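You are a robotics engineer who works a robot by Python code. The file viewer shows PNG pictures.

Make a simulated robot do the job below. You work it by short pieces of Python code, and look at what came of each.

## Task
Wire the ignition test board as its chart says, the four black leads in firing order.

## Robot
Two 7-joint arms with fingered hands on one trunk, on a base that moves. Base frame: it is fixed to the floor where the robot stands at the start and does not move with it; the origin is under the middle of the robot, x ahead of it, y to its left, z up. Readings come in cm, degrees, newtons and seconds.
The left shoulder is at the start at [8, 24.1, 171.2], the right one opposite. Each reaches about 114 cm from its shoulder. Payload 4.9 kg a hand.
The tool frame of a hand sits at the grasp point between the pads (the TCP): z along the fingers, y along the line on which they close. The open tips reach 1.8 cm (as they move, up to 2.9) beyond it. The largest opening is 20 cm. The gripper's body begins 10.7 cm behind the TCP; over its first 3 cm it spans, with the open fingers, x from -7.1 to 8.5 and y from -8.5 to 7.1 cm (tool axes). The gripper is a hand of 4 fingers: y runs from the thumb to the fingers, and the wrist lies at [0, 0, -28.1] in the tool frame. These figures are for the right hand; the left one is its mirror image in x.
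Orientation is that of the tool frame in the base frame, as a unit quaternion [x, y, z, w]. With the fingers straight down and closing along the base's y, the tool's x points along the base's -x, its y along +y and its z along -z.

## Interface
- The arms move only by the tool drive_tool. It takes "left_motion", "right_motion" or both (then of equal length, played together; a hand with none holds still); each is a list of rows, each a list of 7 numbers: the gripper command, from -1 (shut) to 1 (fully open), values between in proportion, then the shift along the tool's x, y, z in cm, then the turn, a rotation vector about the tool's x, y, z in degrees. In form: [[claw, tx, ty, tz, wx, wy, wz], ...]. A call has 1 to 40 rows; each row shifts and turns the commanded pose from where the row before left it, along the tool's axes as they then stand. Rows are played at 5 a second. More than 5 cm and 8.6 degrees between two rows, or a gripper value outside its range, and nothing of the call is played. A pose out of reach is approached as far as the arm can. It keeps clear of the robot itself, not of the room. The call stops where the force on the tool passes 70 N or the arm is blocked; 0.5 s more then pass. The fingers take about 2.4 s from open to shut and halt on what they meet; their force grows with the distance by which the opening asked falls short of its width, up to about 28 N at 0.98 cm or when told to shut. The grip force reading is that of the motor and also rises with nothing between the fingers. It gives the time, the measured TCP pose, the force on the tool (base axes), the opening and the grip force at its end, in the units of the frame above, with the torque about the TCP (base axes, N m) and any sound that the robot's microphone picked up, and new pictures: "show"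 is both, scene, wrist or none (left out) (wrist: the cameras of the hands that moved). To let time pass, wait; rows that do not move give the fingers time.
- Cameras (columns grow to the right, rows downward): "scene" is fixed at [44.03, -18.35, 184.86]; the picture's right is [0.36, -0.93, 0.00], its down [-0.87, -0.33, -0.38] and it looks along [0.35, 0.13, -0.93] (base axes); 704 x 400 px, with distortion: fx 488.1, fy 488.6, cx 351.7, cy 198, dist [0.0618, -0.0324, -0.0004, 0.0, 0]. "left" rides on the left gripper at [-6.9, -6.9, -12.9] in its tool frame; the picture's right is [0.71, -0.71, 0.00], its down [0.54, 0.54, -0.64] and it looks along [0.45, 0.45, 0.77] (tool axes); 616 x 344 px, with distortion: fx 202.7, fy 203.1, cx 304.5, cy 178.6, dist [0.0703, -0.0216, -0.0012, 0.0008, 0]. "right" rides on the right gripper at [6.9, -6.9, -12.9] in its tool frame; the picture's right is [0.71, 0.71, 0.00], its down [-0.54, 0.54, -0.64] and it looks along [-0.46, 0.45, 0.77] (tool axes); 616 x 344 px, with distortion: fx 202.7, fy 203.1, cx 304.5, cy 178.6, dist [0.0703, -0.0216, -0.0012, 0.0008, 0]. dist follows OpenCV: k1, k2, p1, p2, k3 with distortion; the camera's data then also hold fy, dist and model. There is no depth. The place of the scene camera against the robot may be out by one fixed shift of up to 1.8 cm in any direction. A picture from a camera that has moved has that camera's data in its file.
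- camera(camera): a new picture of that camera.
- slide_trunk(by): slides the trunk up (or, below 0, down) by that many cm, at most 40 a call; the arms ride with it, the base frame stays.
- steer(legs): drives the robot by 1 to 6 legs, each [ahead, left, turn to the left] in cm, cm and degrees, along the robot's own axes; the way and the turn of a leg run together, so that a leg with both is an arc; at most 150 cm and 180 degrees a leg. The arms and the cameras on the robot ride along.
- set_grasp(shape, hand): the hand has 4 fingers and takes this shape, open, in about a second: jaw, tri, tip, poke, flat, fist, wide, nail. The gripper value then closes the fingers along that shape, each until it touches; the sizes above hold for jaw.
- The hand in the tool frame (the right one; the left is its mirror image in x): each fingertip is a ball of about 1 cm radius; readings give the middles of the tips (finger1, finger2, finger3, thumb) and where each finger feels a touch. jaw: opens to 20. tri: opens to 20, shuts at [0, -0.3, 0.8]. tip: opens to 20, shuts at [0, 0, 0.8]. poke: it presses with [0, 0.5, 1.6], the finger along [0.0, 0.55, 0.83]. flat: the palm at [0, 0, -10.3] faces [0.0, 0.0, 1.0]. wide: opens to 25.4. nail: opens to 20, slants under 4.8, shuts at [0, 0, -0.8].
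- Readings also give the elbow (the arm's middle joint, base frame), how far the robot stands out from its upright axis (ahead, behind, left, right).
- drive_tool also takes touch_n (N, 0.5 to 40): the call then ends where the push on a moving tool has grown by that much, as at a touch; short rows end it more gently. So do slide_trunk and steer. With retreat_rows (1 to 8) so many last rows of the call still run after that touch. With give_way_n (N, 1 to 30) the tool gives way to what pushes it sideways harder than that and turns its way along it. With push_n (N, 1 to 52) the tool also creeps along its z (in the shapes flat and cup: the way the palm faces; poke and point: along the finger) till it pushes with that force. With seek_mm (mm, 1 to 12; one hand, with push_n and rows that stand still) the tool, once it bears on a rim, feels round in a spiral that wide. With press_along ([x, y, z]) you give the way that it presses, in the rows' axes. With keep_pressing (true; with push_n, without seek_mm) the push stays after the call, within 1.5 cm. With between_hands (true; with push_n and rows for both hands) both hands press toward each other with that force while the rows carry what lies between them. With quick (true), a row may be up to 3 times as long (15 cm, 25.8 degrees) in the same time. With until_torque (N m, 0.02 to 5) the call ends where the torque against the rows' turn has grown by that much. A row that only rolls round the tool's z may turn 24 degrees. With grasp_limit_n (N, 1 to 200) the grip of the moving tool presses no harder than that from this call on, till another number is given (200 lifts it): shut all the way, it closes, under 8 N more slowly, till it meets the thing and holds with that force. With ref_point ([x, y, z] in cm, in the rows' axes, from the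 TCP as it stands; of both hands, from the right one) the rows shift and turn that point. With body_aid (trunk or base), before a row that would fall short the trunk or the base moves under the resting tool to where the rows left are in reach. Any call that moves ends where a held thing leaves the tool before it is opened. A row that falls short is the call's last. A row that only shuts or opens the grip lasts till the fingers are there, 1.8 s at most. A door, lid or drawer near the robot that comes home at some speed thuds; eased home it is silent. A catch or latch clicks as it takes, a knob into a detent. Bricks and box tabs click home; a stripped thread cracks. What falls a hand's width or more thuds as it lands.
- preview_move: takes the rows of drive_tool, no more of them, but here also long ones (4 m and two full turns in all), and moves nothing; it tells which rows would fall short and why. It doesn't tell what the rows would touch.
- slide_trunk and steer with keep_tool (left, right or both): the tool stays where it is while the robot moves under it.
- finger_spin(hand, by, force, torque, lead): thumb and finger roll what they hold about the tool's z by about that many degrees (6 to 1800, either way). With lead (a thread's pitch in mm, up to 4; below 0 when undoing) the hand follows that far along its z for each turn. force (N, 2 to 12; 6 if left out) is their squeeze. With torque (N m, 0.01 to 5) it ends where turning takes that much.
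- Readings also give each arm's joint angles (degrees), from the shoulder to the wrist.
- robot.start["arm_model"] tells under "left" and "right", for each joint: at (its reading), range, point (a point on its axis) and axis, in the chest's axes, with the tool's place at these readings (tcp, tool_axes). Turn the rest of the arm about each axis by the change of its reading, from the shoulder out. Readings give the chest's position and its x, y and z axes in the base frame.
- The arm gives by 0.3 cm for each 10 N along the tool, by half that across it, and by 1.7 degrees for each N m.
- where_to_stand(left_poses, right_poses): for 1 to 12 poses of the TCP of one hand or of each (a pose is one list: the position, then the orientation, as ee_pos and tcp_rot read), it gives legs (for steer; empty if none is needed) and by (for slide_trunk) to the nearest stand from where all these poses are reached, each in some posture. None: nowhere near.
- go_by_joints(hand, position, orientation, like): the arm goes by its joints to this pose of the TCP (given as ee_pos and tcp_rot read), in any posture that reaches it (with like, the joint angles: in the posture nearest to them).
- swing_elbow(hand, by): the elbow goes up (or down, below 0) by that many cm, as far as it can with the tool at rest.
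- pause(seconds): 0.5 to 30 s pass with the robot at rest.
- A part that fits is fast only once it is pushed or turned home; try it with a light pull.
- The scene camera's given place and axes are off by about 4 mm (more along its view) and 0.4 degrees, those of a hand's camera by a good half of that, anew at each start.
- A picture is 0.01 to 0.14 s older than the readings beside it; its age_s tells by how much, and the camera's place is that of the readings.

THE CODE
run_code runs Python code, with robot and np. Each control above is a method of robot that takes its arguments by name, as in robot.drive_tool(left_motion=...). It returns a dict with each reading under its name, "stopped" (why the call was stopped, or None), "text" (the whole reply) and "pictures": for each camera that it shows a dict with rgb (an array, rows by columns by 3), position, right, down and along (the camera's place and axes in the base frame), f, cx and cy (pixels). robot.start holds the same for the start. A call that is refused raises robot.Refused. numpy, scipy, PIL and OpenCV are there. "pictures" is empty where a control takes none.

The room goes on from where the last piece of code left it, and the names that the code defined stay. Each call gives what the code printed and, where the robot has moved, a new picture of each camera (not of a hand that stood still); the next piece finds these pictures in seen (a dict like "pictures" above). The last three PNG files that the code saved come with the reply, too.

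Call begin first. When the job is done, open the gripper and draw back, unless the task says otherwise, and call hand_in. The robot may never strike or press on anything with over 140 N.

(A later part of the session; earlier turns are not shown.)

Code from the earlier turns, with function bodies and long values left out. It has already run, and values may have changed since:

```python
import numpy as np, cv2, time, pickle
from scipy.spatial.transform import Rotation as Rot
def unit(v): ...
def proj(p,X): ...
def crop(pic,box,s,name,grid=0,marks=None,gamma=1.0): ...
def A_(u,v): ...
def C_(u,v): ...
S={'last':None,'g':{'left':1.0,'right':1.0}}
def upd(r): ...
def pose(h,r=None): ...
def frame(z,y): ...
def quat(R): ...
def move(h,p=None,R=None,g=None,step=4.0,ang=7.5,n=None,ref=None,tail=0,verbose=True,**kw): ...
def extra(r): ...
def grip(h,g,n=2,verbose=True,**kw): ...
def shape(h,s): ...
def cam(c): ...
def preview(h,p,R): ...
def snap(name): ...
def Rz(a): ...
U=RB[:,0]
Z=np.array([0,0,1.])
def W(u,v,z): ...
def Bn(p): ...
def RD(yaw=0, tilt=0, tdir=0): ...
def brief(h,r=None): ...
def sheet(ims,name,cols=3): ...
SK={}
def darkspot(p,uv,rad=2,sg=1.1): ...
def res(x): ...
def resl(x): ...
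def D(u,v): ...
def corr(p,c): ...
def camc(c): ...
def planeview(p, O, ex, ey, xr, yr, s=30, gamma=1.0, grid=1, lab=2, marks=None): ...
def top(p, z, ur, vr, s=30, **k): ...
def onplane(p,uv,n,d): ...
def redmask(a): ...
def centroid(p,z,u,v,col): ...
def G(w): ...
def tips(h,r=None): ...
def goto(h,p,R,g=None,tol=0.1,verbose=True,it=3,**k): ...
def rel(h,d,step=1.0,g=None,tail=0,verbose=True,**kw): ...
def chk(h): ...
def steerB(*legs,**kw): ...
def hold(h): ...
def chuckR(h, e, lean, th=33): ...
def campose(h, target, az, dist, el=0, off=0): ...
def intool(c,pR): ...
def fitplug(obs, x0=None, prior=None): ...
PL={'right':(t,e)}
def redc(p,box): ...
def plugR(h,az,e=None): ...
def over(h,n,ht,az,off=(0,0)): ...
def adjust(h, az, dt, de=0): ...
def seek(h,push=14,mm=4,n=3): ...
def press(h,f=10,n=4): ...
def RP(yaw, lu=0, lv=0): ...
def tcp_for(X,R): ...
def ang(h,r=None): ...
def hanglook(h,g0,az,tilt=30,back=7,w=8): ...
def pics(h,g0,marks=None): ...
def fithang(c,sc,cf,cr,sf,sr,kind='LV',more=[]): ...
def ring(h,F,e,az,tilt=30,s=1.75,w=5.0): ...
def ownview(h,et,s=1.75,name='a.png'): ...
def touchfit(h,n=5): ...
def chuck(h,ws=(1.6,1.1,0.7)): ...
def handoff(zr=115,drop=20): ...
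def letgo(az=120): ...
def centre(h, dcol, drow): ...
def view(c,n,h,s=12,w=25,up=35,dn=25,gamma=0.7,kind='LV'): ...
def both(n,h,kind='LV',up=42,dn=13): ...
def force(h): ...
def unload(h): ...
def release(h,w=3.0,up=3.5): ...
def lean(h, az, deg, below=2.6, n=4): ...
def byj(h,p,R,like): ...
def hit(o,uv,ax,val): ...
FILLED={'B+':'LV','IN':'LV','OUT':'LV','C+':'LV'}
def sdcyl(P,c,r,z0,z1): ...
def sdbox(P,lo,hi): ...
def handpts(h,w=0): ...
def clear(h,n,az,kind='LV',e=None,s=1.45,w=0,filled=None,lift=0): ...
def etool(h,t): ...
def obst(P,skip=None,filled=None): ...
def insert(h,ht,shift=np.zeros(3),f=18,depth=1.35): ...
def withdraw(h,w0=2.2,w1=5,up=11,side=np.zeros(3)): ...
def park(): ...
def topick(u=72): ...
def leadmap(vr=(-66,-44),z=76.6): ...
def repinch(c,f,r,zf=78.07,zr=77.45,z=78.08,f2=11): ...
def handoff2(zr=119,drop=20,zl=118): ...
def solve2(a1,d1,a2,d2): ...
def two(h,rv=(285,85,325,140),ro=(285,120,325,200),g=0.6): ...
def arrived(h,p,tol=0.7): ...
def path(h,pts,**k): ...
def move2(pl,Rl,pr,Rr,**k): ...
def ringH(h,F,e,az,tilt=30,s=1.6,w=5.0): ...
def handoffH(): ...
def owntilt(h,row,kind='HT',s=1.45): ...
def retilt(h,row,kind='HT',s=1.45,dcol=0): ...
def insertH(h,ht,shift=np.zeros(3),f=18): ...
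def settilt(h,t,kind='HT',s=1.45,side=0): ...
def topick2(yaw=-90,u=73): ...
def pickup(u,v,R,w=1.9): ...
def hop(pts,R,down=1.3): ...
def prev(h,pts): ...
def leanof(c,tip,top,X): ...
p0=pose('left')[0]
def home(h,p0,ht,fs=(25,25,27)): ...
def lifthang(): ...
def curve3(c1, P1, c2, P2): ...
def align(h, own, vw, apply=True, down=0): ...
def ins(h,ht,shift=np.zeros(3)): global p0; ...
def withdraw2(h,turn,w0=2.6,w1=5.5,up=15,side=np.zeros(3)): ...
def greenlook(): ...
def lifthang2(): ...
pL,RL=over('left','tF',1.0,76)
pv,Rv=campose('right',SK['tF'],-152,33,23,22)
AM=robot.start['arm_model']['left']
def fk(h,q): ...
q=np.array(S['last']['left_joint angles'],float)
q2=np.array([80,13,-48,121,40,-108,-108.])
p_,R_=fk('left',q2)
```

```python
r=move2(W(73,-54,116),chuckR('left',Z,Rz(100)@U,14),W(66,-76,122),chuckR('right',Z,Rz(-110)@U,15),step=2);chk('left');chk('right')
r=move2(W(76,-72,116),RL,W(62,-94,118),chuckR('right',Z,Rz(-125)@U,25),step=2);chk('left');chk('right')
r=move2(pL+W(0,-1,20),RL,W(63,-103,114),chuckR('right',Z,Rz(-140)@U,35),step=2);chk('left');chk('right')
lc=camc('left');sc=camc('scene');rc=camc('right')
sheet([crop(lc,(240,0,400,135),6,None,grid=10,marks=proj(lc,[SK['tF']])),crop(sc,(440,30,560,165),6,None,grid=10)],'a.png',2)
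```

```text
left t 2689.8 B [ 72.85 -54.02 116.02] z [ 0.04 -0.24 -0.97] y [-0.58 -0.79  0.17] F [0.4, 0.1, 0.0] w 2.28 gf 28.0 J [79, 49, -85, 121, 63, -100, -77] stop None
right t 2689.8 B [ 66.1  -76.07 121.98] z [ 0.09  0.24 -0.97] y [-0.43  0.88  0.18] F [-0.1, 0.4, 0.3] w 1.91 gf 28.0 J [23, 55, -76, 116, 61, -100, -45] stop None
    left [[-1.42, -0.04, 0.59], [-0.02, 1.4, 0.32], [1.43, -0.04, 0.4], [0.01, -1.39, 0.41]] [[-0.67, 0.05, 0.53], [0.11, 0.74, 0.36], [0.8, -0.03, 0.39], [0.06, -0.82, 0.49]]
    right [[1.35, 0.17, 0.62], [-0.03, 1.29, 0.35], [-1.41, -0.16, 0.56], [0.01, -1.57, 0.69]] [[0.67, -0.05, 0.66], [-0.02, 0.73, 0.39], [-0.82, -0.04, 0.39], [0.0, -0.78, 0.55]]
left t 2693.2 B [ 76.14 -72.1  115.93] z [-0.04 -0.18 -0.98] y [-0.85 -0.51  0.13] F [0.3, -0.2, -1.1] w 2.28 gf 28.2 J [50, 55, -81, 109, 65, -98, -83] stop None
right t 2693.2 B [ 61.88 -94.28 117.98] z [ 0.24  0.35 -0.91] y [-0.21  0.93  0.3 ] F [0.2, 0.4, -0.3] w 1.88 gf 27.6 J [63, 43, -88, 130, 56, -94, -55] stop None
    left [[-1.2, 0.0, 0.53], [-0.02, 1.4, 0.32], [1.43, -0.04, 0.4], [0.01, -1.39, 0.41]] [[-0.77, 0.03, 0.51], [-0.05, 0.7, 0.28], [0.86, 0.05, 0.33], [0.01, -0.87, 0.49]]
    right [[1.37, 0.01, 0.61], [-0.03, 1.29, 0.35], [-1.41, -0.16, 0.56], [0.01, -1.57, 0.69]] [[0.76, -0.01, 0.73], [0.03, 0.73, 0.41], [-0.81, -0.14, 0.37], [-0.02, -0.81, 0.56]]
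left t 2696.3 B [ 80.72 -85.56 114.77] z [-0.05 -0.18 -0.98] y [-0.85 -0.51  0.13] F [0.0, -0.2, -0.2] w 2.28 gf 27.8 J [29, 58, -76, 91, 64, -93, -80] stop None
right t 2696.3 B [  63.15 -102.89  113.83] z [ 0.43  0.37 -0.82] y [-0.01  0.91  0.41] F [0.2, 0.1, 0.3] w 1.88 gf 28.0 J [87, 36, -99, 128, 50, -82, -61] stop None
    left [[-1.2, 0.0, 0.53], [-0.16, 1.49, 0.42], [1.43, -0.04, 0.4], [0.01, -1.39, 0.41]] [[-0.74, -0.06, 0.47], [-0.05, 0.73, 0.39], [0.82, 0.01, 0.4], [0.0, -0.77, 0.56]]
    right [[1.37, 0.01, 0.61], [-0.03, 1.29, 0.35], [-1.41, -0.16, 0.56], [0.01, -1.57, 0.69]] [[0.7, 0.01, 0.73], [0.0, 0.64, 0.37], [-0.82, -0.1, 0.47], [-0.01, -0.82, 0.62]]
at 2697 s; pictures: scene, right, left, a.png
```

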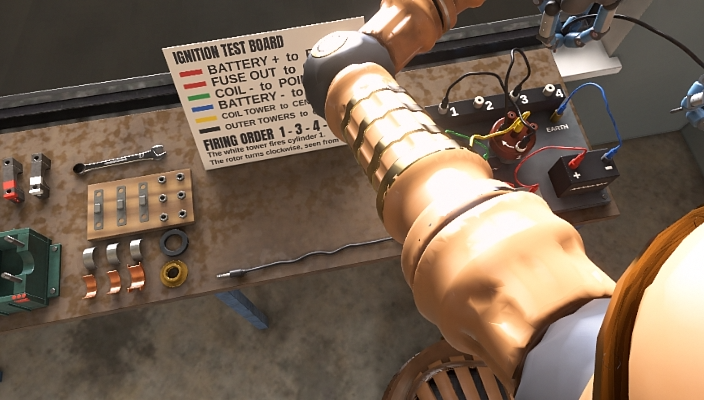

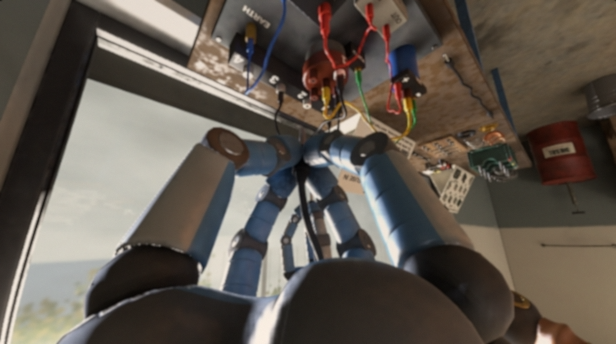

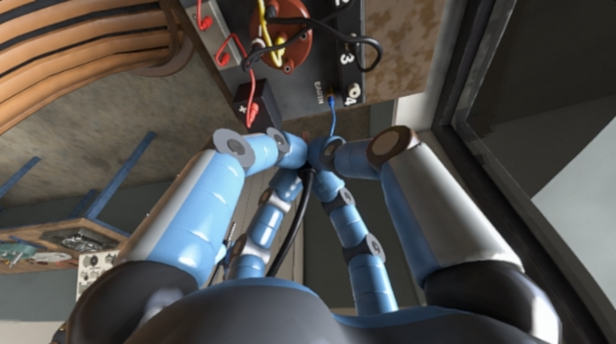

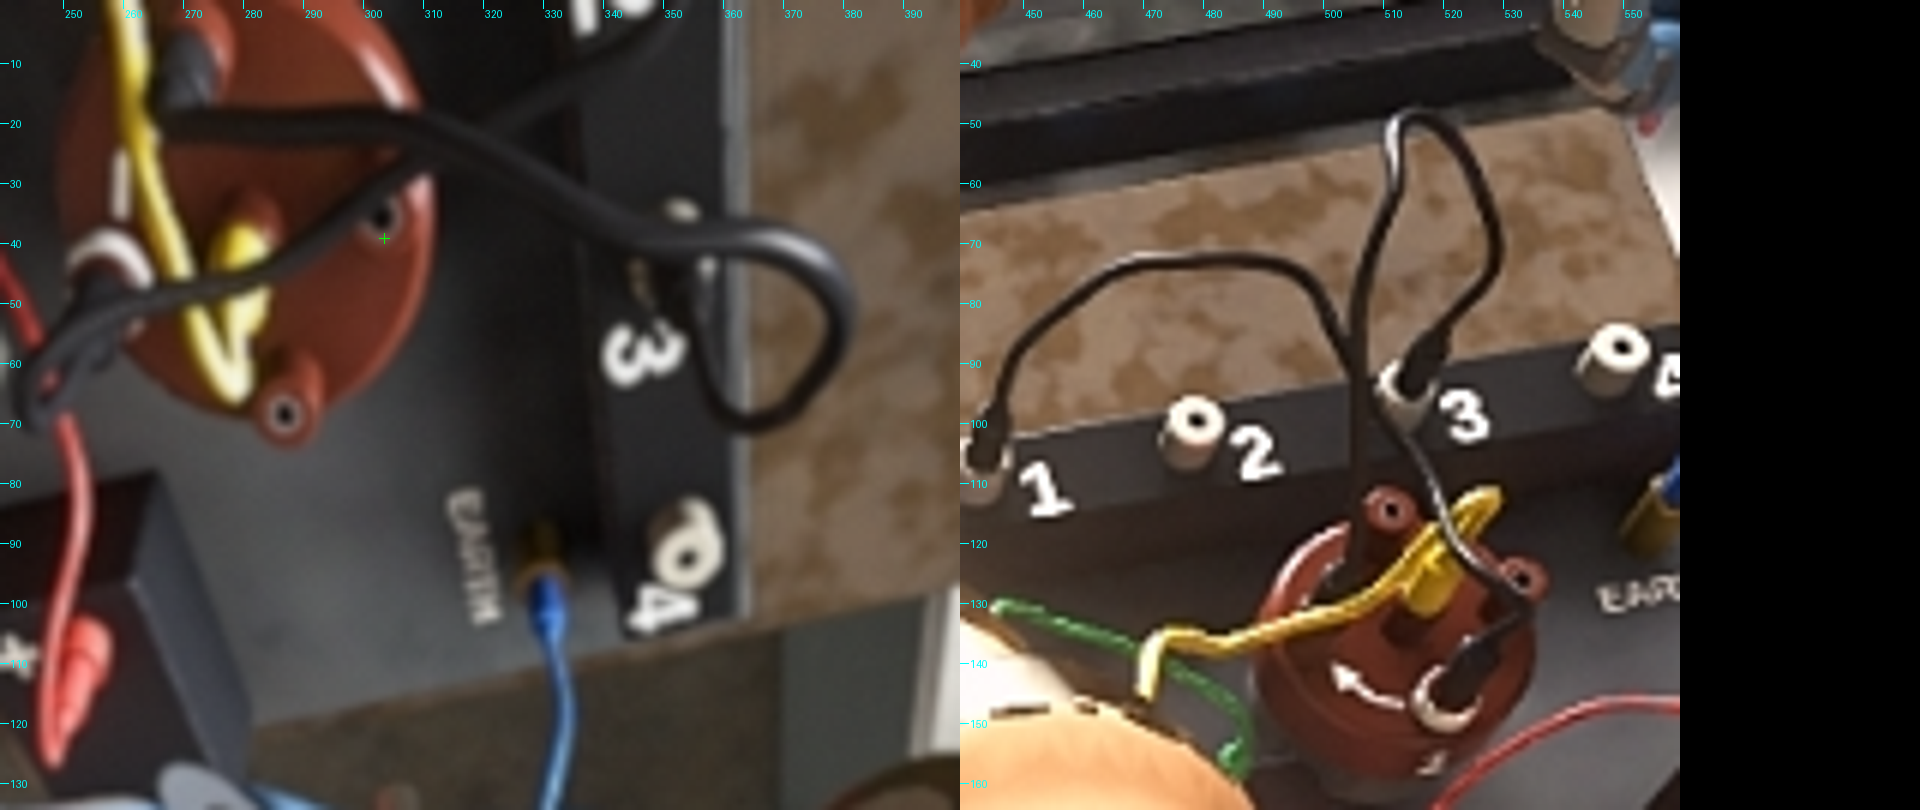

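```python
curve3(lc,[(270,19),(290,19.5),(310,21),(330,30),(350,39),(368,39),(379,50),(372,65),(362,70)],sc,[(505.5,120),(505.5,100),(506,80),(509,68),(511.5,60),(512,51),(516,48.5),(522,54),(527,64),(528.5,72),(526,78),(520,84)])
print()
curve3(lc,[(255,53),(270,48),(285,44),(300,33),(330,15),(348,5)],sc,[(534,131),(528,126),(521,119),(517,109),(511,99),(504,87),(498,76),(490,73),(478,72.5),(466,74)])
```

```text
(270, 19) [506.  80.] [ 79.6 -78.1 104.9] 0.24
(290, 19.5) [506.  80.] [ 80.9 -79.  102.9] 0.4
(310, 21) [506.  80.] [ 82.5 -80.2 100.5] 0.51
(330, 30) [506.  80.] [ 84.5 -82.1  97.3] 0.0
(350, 39) [509.  66.] [ 86.4 -82.9  99.1] 0.0
(368, 39) [509.  68.] [ 89.2 -85.1  94.3] 0.0
(379, 50) [513.  50.] [ 89.3 -84.2 100.5] 0.01
(372, 65) [521.  53.] [ 88.7 -85.9  99.8] 0.0
(362, 70) [524.  58.] [ 87.7 -86.4  99.3] 0.0

(255, 53) [520. 117.] [ 75.2 -82.2  97.3] 0.0
(270, 48) [517. 109.] [ 77.2 -82.1  97.4] 0.01
(285, 44) [514. 104.] [ 78.9 -82.4  96.3] 0.0
(300, 33) [508.  94.] [ 81.1 -81.6  97.1] 0.01
(330, 15) [500.  79.] [ 84.6 -80.7  97.7] 0.01
(348, 5) [495.  75.] [ 86.7 -80.6  96.5] 0.0
at 2697 s; pictures: none, as the robot has not moved
```

```python
r=move2(pL+W(0.3,-1.8,11),RL,pv+W(-1,-3,5),Rv,step=1.5,ang=3,touch_n=8);chk('left');chk('right')
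r=move2(pL+W(0.3,-1.5,4),RL,pv,Rv,step=1.0,ang=3,touch_n=8);chk('left');chk('right')
r=path('left',[(pL+W(0,0,0.5),RL)],step=0.5,touch_n=7)
goto('left',pL,RL,step=0.4,it=2,touch_n=6)
two('left',rv=(280,75,330,135),ro=(285,110,325,190))
```

```text
left t 2705.6 B [ 80.92 -86.4  105.39] z [-0.05 -0.19 -0.98] y [-0.86 -0.5   0.14] F [0.0, 0.6, 0.0] w 2.28 gf 28.4 J [28, 54, -80, 84, 60, -85, -85] stop None
right t 2705.6 B [ 67.16 -94.24 105.92] z [ 0.67  0.35 -0.65] y [0.08 0.84 0.53] F [-0.2, 0.1, -0.4] w 1.84 gf 27.5 J [92, 35, -123, 122, 27, -50, -42] stop None
    left [[-1.2, 0.0, 0.53], [-0.16, 1.49, 0.42], [1.43, -0.04, 0.4], [0.01, -1.39, 0.41]] [[-0.73, -0.03, 0.51], [0.04, 0.7, 0.26], [0.78, -0.02, 0.41], [0.06, -0.84, 0.51]]
    right [[1.37, 0.01, 0.61], [-0.03, 1.29, 0.35], [-1.41, -0.16, 0.56], [0.01, -1.57, 0.69]] [[0.69, -0.06, 0.71], [0.03, 0.67, 0.36], [-0.81, -0.21, 0.41], [-0.04, -0.89, 0.71]]
left t 2709.0 B [ 80.99 -86.14  98.9 ] z [-0.04 -0.19 -0.98] y [-0.86 -0.5   0.13] F [-0.1, 0.2, -0.2] w 2.28 gf 27.8 J [28, 50, -83, 78, 58, -79, -88] stop None
right t 2709.0 B [ 68.09 -91.37 100.72] z [ 0.67  0.35 -0.65] y [0.08 0.84 0.53] F [0.3, -0.3, -0.6] w 1.84 gf 26.7 J [88, 33, -126, 116, 21, -45, -38] stop None
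    left [[-1.2, 0.0, 0.53], [-0.16, 1.49, 0.42], [1.43, -0.04, 0.4], [0.01, -1.39, 0.41]] [[-0.62, 0.0, 0.5], [0.0, 0.67, 0.27], [0.78, -0.05, 0.43], [-0.03, -0.79, 0.58]]
    right [[1.37, 0.01, 0.61], [-0.03, 1.29, 0.35], [-1.41, -0.16, 0.56], [0.01, -1.57, 0.69]] [[0.76, -0.03, 0.68], [0.05, 0.68, 0.34], [-0.85, -0.14, 0.45], [-0.04, -0.92, 0.71]]
left t 2711.5 B [ 80.63 -84.49  95.05] z [-0.04 -0.18 -0.98] y [-0.85 -0.5   0.13] F [-0.4, 1.0, 0.5] w 2.28 gf 28.4 J [29, 48, -84, 76, 56, -77, -91] stop None
left t 2715.3 B [ 80.66 -84.54  94.48] z [-0.05 -0.18 -0.98] y [-0.85 -0.5   0.14] F [-0.7, 0.1, 1.4] w 2.28 gf 28.0 J [29, 48, -84, 75, 56, -76, -91] stop None
right az: viewer 118 own -14
at 2716 s; pictures: scene, right, left, a.png
```

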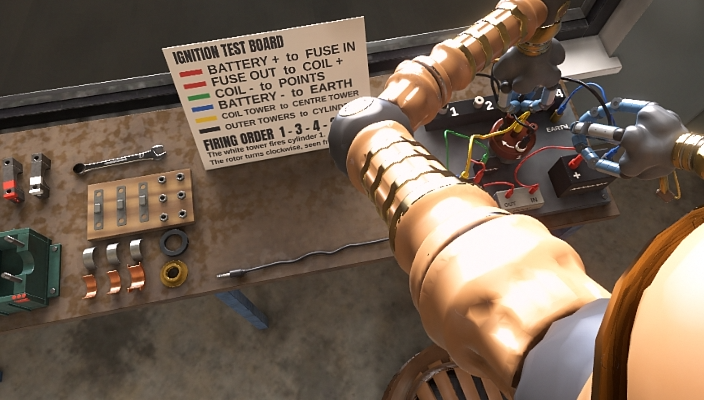

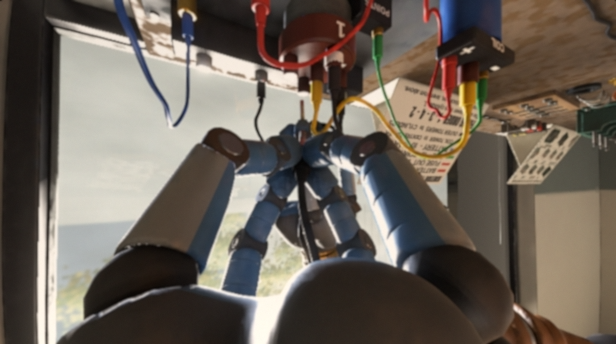

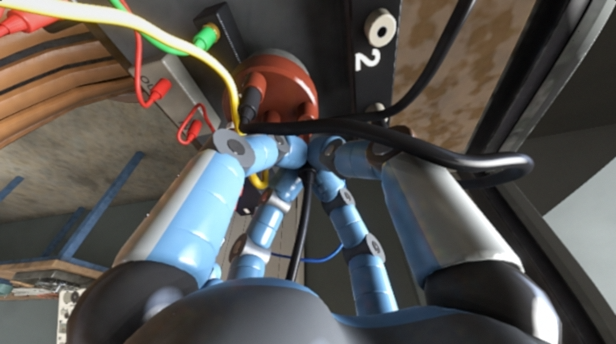

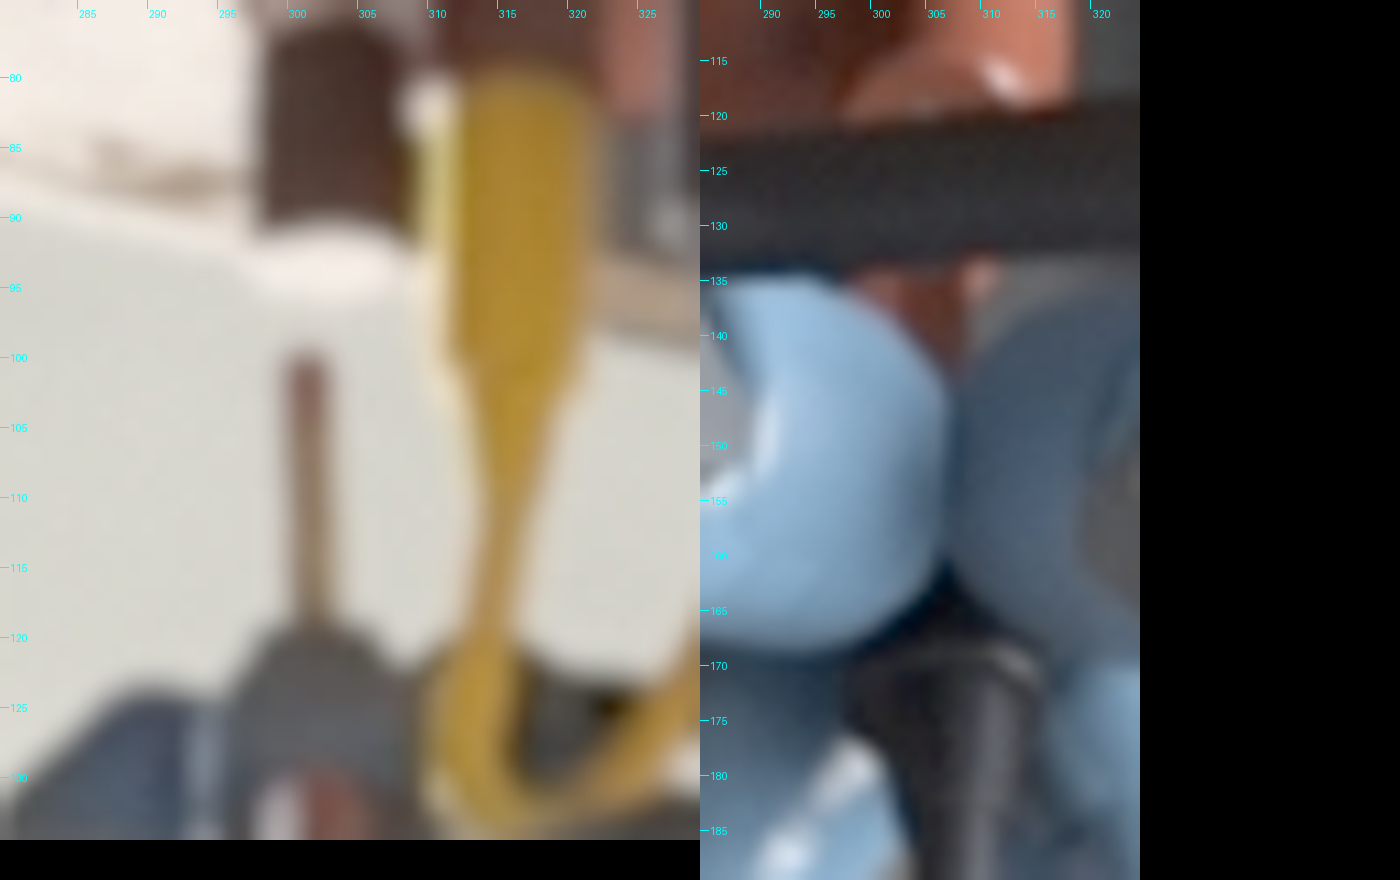

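```python
L,T,ht=align('left',((306,123.5),(305.6,137),(306.7,174)),((303.3,93.3),(301.3,99.6),(302.0,118)),down=0.4)
two('left',rv=(285,75,325,130),ro=(285,110,325,190))
```

```text
hole [ 80.78 -84.62  88.49] [0.01 0.01]
[(-12, 1.1, -0.08), (118, 2.3, -0.34)]
lean [1.89 3.61 0.  ] axis off at hole [-0.18 -0.48  0.  ] ht 0.95
left t 2720.8 B [ 80.47 -85.    94.51] z [-0.01 -0.13 -0.99] y [-0.86 -0.51  0.08] F [-1.0, 0.4, 0.8] w 2.28 gf 28.0 J [27, 49, -85, 76, 53, -78, -88] stop None
    left [[-1.3, 0.03, 0.4], [-0.16, 1.49, 0.42], [1.43, -0.04, 0.4], [0.01, -1.39, 0.41]] [[-0.66, -0.04, 0.43], [0.03, 0.72, 0.31], [0.84, 0.03, 0.37], [0.09, -0.79, 0.53]]
right az: viewer 118 own -14
at 2723 s; pictures: scene, left, a.png
```

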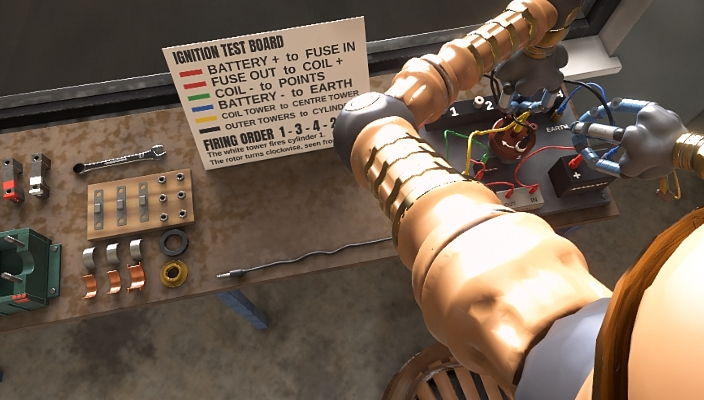

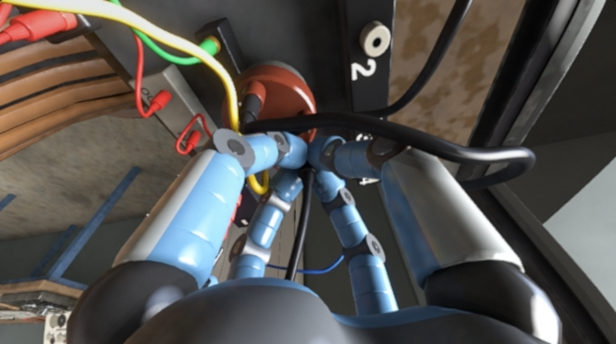

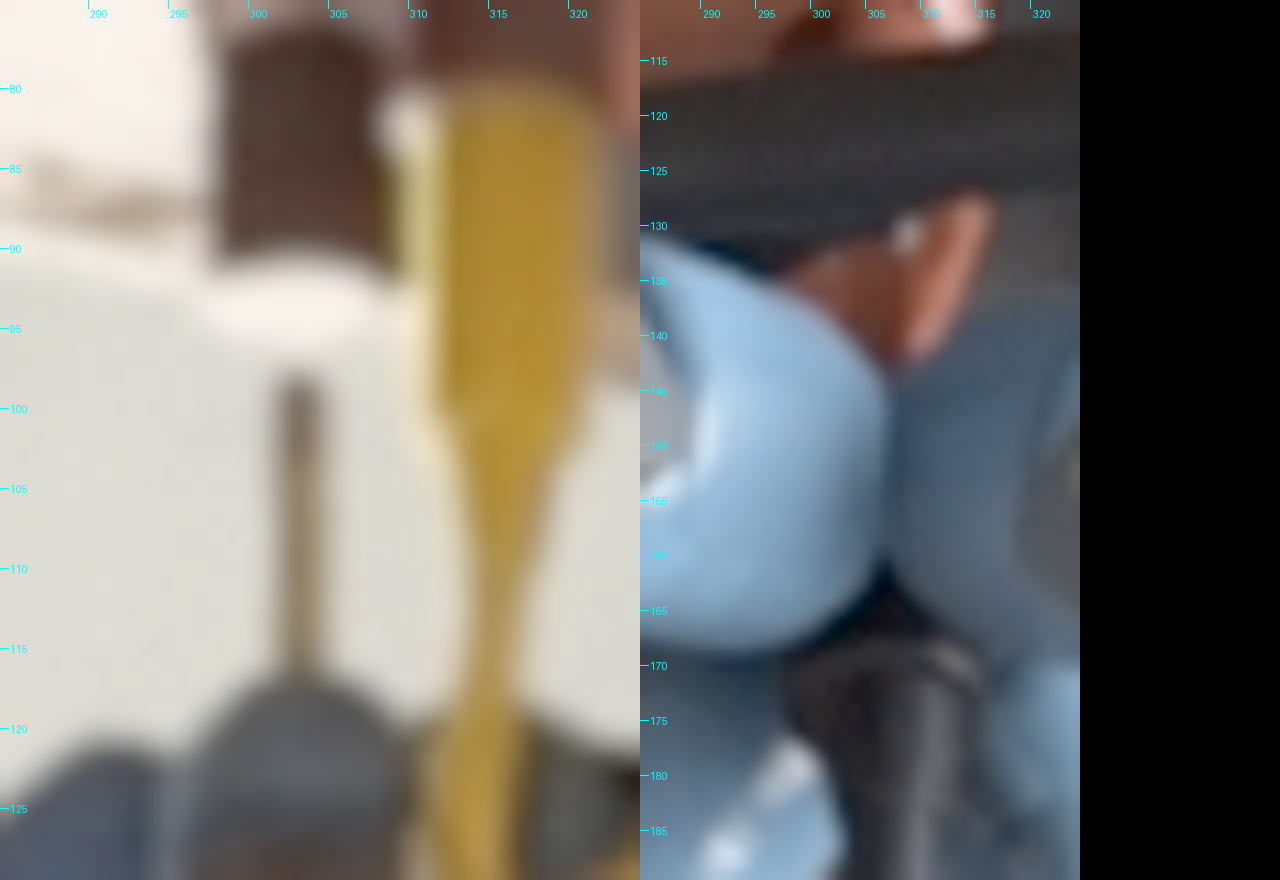

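```python
r=ins('left',0.65,solve2(-14,0.05,118,0.0))
chk('left')
two('left',rv=(285,75,325,130),ro=(285,110,325,190))
```

```text
touch at depth -0.61 True
left t 2727.4 B [ 80.86 -84.44  93.4 ] z [-0.02 -0.12 -0.99] y [-0.86 -0.51  0.08] F [-0.8, -0.9, 3.1] w 2.29 gf 28.0 J [27, 48, -85, 74, 53, -76, -89] stop None
   went [ 0.06  0.08 -0.74] [[-0.67, 0.05, 0.51], [0.04, 0.68, 0.33], [0.78, 0.07, 0.38], [0.05, -0.8, 0.48]]
depth 0.13
    left [[-1.3, 0.03, 0.4], [-0.16, 1.49, 0.42], [1.43, -0.04, 0.4], [0.01, -1.39, 0.41]] [[-0.67, 0.05, 0.51], [0.04, 0.68, 0.33], [0.78, 0.07, 0.38], [0.05, -0.8, 0.48]]
right az: viewer 118 own -14
at 2727 s; pictures: scene, left, a.png
```

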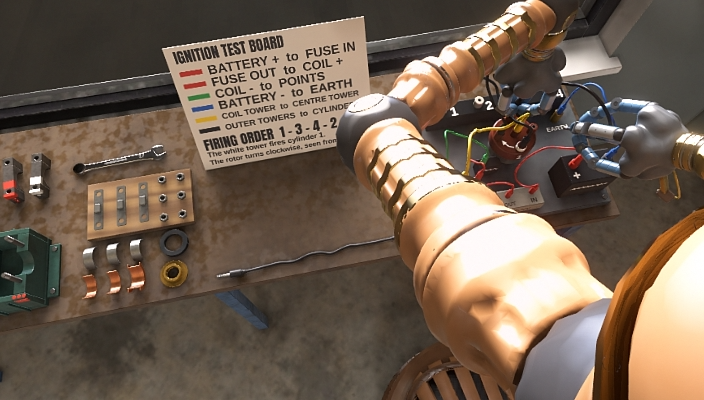

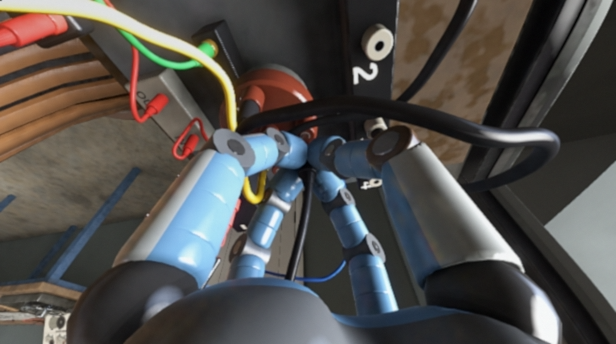

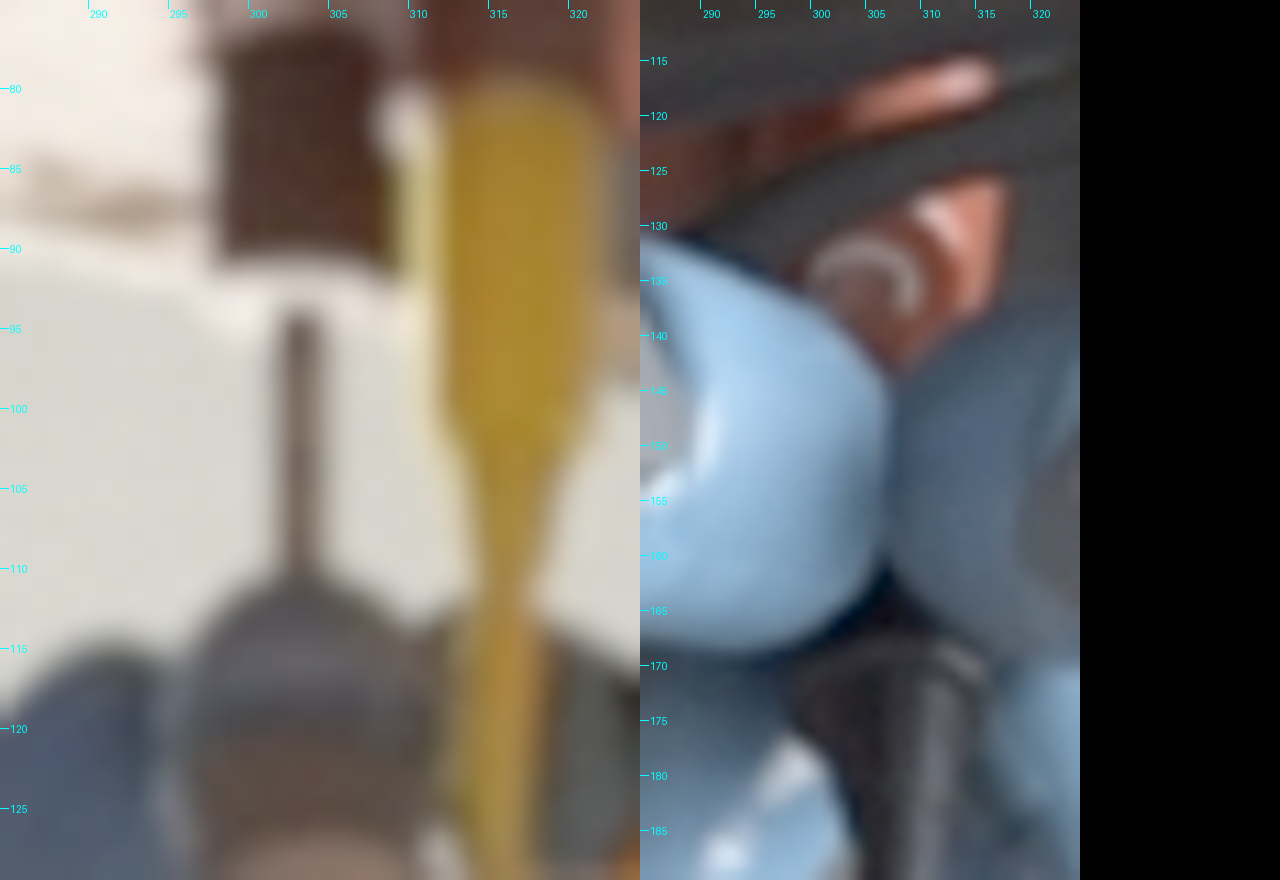

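```python
r=press('left',10,n=10);d=(p0-pose('left')[0])[2]-0.65;print('depth',round(d,2))
if d>0.6: r=home('left',p0,0.65,fs=(18,25))
chk('left')
two('left',rv=(285,75,325,130),ro=(285,110,325,190))
```

```text
left t 2729.9 B [ 80.71 -84.43  92.43] z [-0.02 -0.12 -0.99] y [-0.86 -0.51  0.08] F [-1.0, -0.5, 8.0] w 2.29 gf 27.4 J [26, 48, -85, 73, 53, -76, -90] stop None
   went [-0.15  0.01 -0.97] [[-0.68, 0.03, 0.51], [0.08, 0.69, 0.34], [0.79, 0.0, 0.36], [0.01, -0.88, 0.53]]
depth 1.1
left t 2734.0 B [ 80.68 -84.57  91.68] z [-0.02 -0.12 -0.99] y [-0.86 -0.51  0.08] F [-1.6, -0.6, 16.8] w 2.3 gf 27.8 J [26, 47, -85, 71, 52, -75, -90] stop None
   went [-0.04 -0.15 -0.75] [[-0.74, -0.04, 0.54], [0.02, 0.78, 0.31], [0.79, -0.03, 0.38], [-0.02, -0.79, 0.61]]
depth 1.85
left t 2738.1 B [ 80.7  -84.41  90.94] z [-0.02 -0.12 -0.99] y [-0.86 -0.51  0.08] F [-3.1, -1.0, 21.2] w 2.31 gf 27.7 J [25, 47, -85, 70, 52, -74, -91] stop None
   went [ 0.02  0.17 -0.74] [[-0.77, 0.01, 0.52], [0.01, 0.68, 0.23], [0.92, 0.11, 0.36], [-0.05, -0.7, 0.38]]
depth 2.59
    left [[-1.3, 0.03, 0.4], [-0.05, 1.37, 0.44], [1.43, -0.04, 0.4], [0.01, -1.39, 0.41]] [[-0.77, 0.01, 0.52], [0.01, 0.68, 0.23], [0.92, 0.11, 0.36], [-0.05, -0.7, 0.38]]
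right az: viewer 118 own -14
at 2738 s; pictures: scene, left, a.png
```

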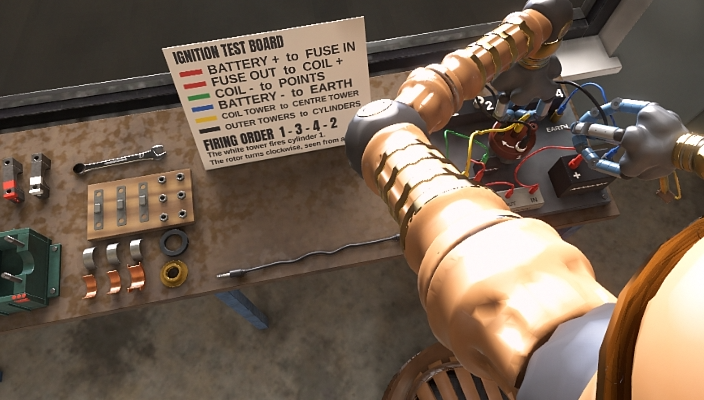

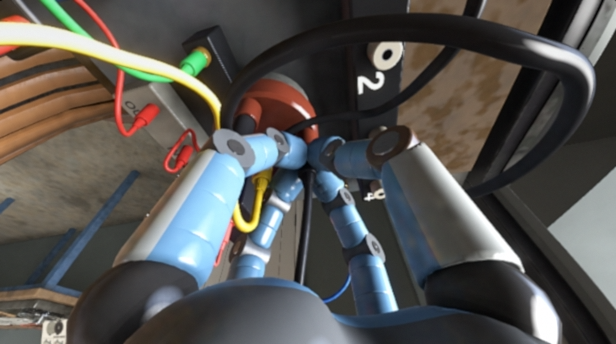

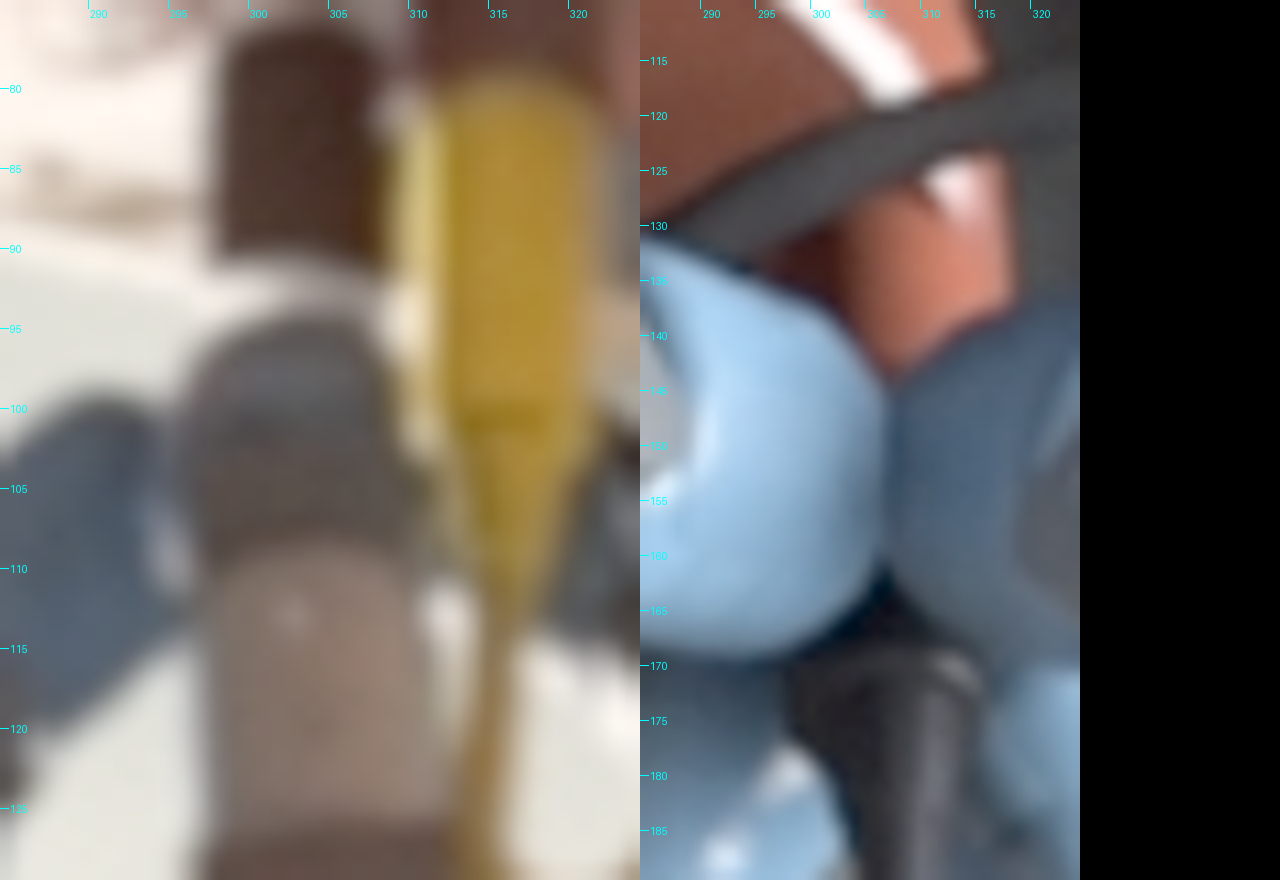

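```python
r=home('left',p0,0.65,fs=(26,))
chk('left')
two('left',rv=(285,75,325,130),ro=(285,110,325,190))
```

```text
left t 2742.4 B [ 80.65 -84.46  90.55] z [-0.02 -0.12 -0.99] y [-0.86 -0.51  0.08] F [-2.4, -0.3, 26.4] w 2.31 gf 28.1 J [25, 47, -85, 69, 52, -74, -91] stop None
   >> heard: snap
   went [-0.03 -0.05 -0.38] [[-0.75, -0.09, 0.59], [0.02, 0.68, 0.33], [0.77, 0.02, 0.41], [0.01, -0.65, 0.42]]
depth 2.98
    left [[-1.3, 0.03, 0.4], [-0.02, 1.36, 0.42], [1.43, -0.04, 0.4], [0.01, -1.39, 0.41]] [[-0.75, -0.09, 0.59], [0.02, 0.68, 0.33], [0.77, 0.02, 0.41], [0.01, -0.65, 0.42]]
right az: viewer 118 own -14
at 2742 s; pictures: scene, left, a.png
```

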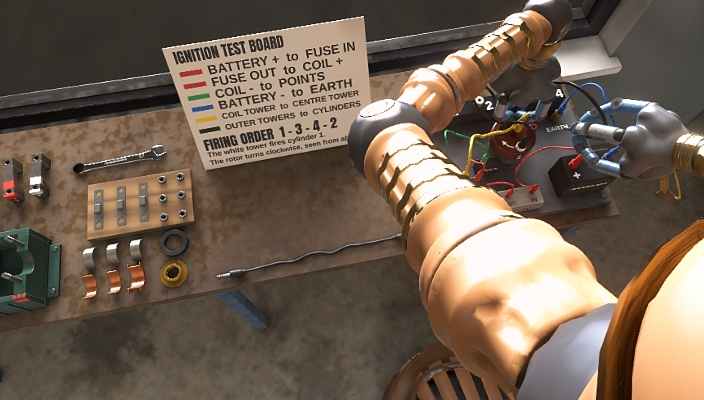

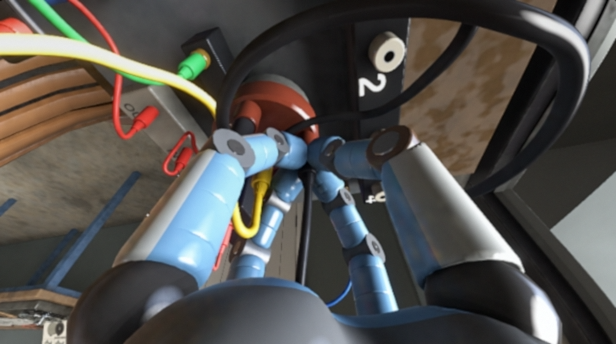

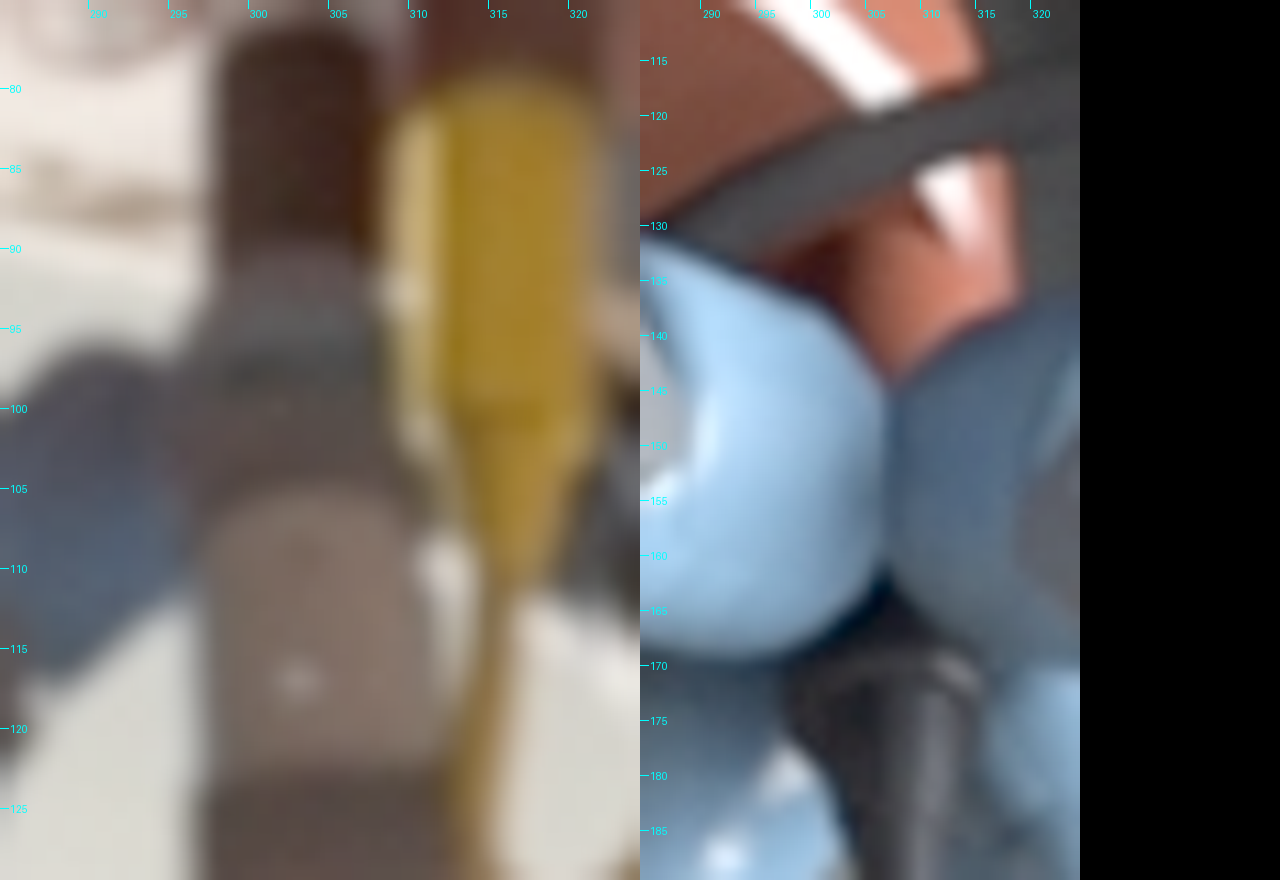

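```python
FILLED['tF']='HT'
unload('left')
r=path('right',[(W(68,-97,106),chuckR('right',Z,Rz(-140)@U,40)),(W(76,-105,108),chuckR('right',Z,Rz(-112)@U,26))],step=1.5,ang_=3,touch_n=6);chk('right')
r=withdraw('left',w0=2.6,w1=3.3,up=17,side=W(0.5,1,0))
rc=camc('right');sc=camc('scene')
sheet([crop(rc,(200,20,420,210),4,None),crop(sc,(410,20,620,210),4,None)],'a.png',2)
```

```text
force [ 1.1 -1.4  0.3]
right t 2756.7 B [  76.16 -104.83  107.88] z [ 0.17  0.41 -0.9 ] y [-0.42  0.85  0.31] F [-0.5, 0.1, -1.7] w 1.89 gf 28.0 J [53, 66, -99, 94, 82, -62, -87] stop None
    right [[1.37, 0.01, 0.61], [-0.02, 1.27, 0.37], [-1.41, -0.16, 0.56], [-0.03, -1.43, 0.58]] [[0.66, 0.02, 0.61], [0.05, 0.7, 0.36], [-0.85, -0.23, 0.54], [-0.01, -0.77, 0.59]]
force [ 1.8  0.5 -0.5]
left t 2764.0 B [ 80.6  -84.19  96.92] z [-0.01 -0.12 -0.99] y [-0.86 -0.51  0.07] F [0.5, -0.9, 0.0] w 3.29 gf 0.0 J [28, 49, -84, 79, 52, -81, -88] stop stopped in row 11 (left hand): the held thing left the tool; the commanded pose is now the measured one
   >> stopped in row 11 (left hand): the held thing left the tool; the commanded pose is now the measured one
at 2764 s; pictures: scene, right, left, a.png
```

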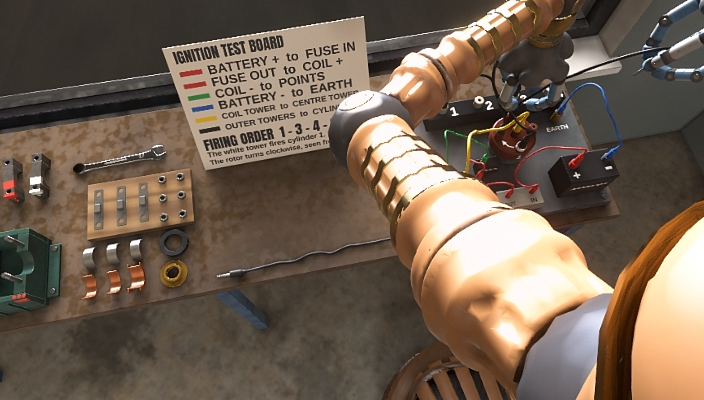

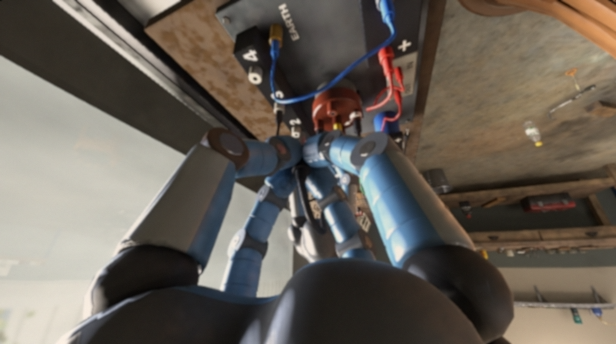

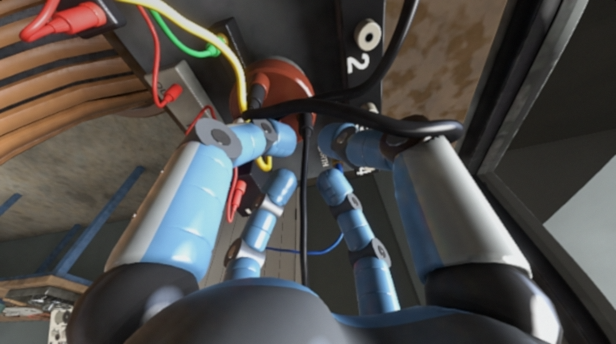

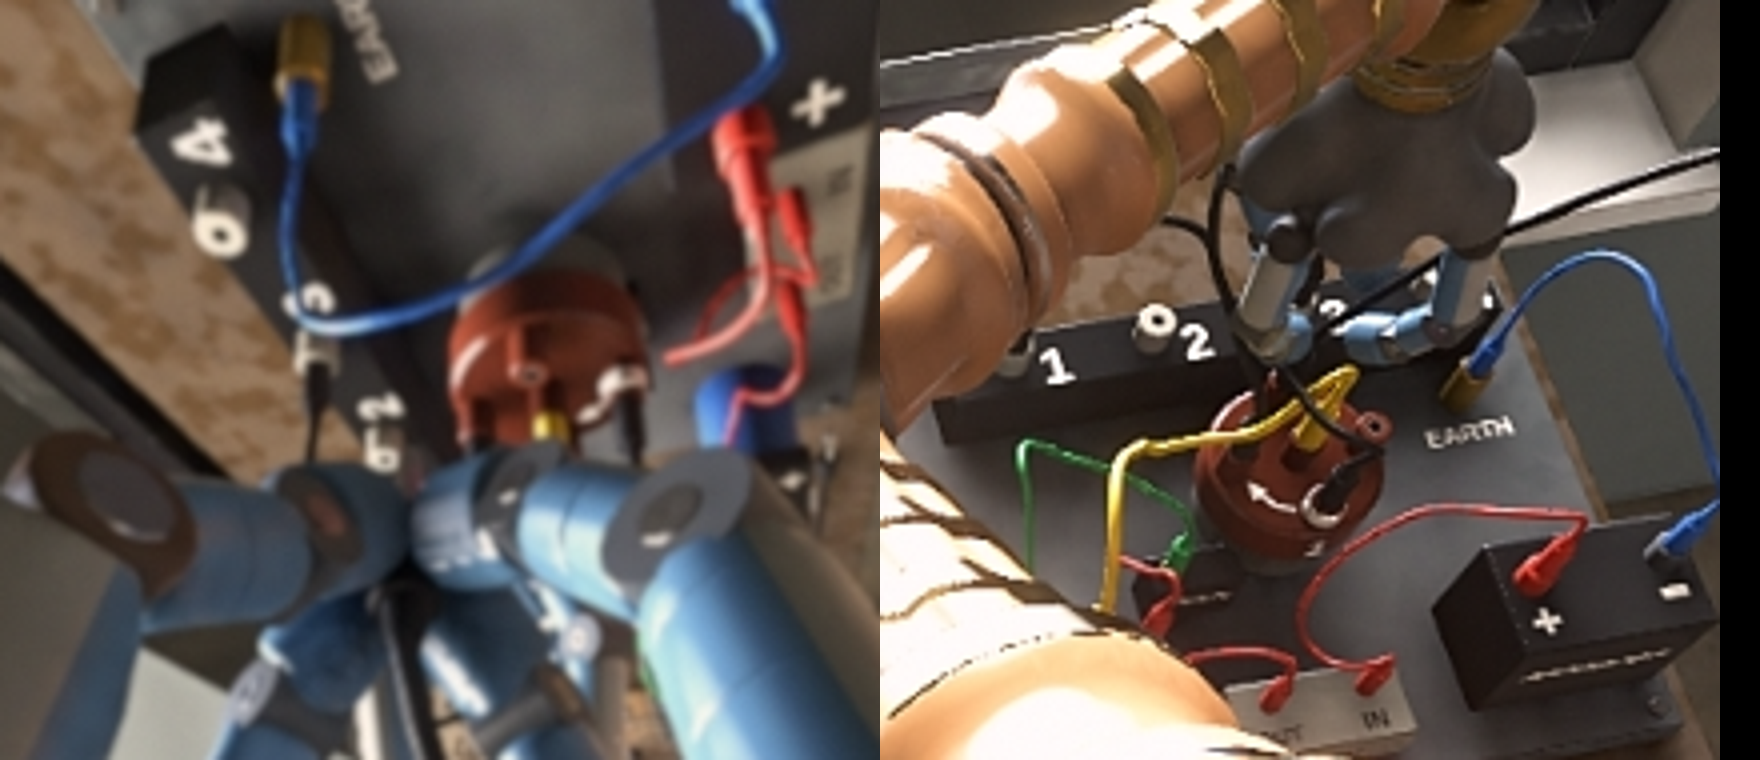

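```python
r=rel('left',W(0,2,14),0.5,tail=1,touch_n=5);extra(r);chk('right')
r=path('left',[(W(79,-72,113),chuckR('left',Z,Rz(95)@U,25))],step=2,touch_n=6)
im=ownview('right',PL['right'][1],1.45,name='b.png')
settilt('right',3.5)
for az in (-122,-100):
    pR,RR=over('right','c4',1.0,az);print(Bn(pR))
    prev('right',[(pR+W(-4,-4,15),RR),(pR+9*Z,RR),(pR-4.5*Z,RR)])
for az in (80,106):
    pv,Rv=campose('left',SK['c4'],az,36,21,22);print(Bn(pv))
    prev('left',[(pv+W(-1,4,8),Rv),(pv,Rv)])
sc=camc('scene');crop(sc,(400,10,700,230),4,'a.png')
```

```text
left t 2770.7 B [ 80.67 -82.27 111.  ] z [-0.01 -0.12 -0.99] y [-0.86 -0.51  0.07] F [-0.5, -1.4, -0.3] w 3.31 gf 0.0 J [32, 55, -79, 92, 58, -94, -82] stop None
    [[-2.63, -0.03, 0.82], [-0.1, 2.54, 0.81], [2.62, -0.04, 0.79], [-0.03, -2.56, 0.79]] None
    right [[1.37, 0.01, 0.61], [0.0, 1.28, 0.49], [-1.41, -0.16, 0.56], [-0.03, -1.43, 0.58]] [[0.69, -0.07, 0.62], [-0.02, 0.72, 0.42], [-0.77, -0.15, 0.47], [-0.04, -0.83, 0.55]]
left t 2775.7 B [ 78.98 -72.08 113.22] z [ 0.03 -0.42 -0.91] y [-0.65 -0.7   0.3 ] F [-0.3, 0.6, -0.4] w 3.31 gf 0.0 J [58, 42, -77, 108, 59, -90, -78] stop None
want front/rear rows [147.85 173.01] px/cm 9.5
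[ 88.17 -97.58  91.07]
right 6 every row is in reach
right fingertips at the last pose, as now bent (base frame): [[125.2, -37.8, 85.9], [125.3, -35.9, 86.1], [127.3, -36.0, 86.1], [127.2, -37.8, 85.9]]
[ 88.17 -97.59  91.07]
right 6 every row is in reach
right fingertips at the last pose, as now bent (base frame): [[125.6, -38.1, 85.9], [125.0, -36.3, 86.1], [126.9, -35.6, 86.1], [127.5, -37.4, 85.9]]
[ 91.24 -80.42  97.64]
left 4 every row is in reach
left fingertips at the last pose, as now bent (base frame): [[117.9, -20.7, 95.6], [118.8, -22.8, 98.4], [122.2, -21.5, 98.4], [121.4, -19.3, 95.6]]
[ 83.4  -80.83  97.64]
left 4 every row is in reach
left fingertips at the last pose, as now bent (base frame): [[111.8, -26.0, 95.5], [113.5, -27.5, 98.4], [116.0, -24.8, 98.4], [114.2, -23.2, 95.6]]
at 2776 s; pictures: scene, left, b.png, a.png
```

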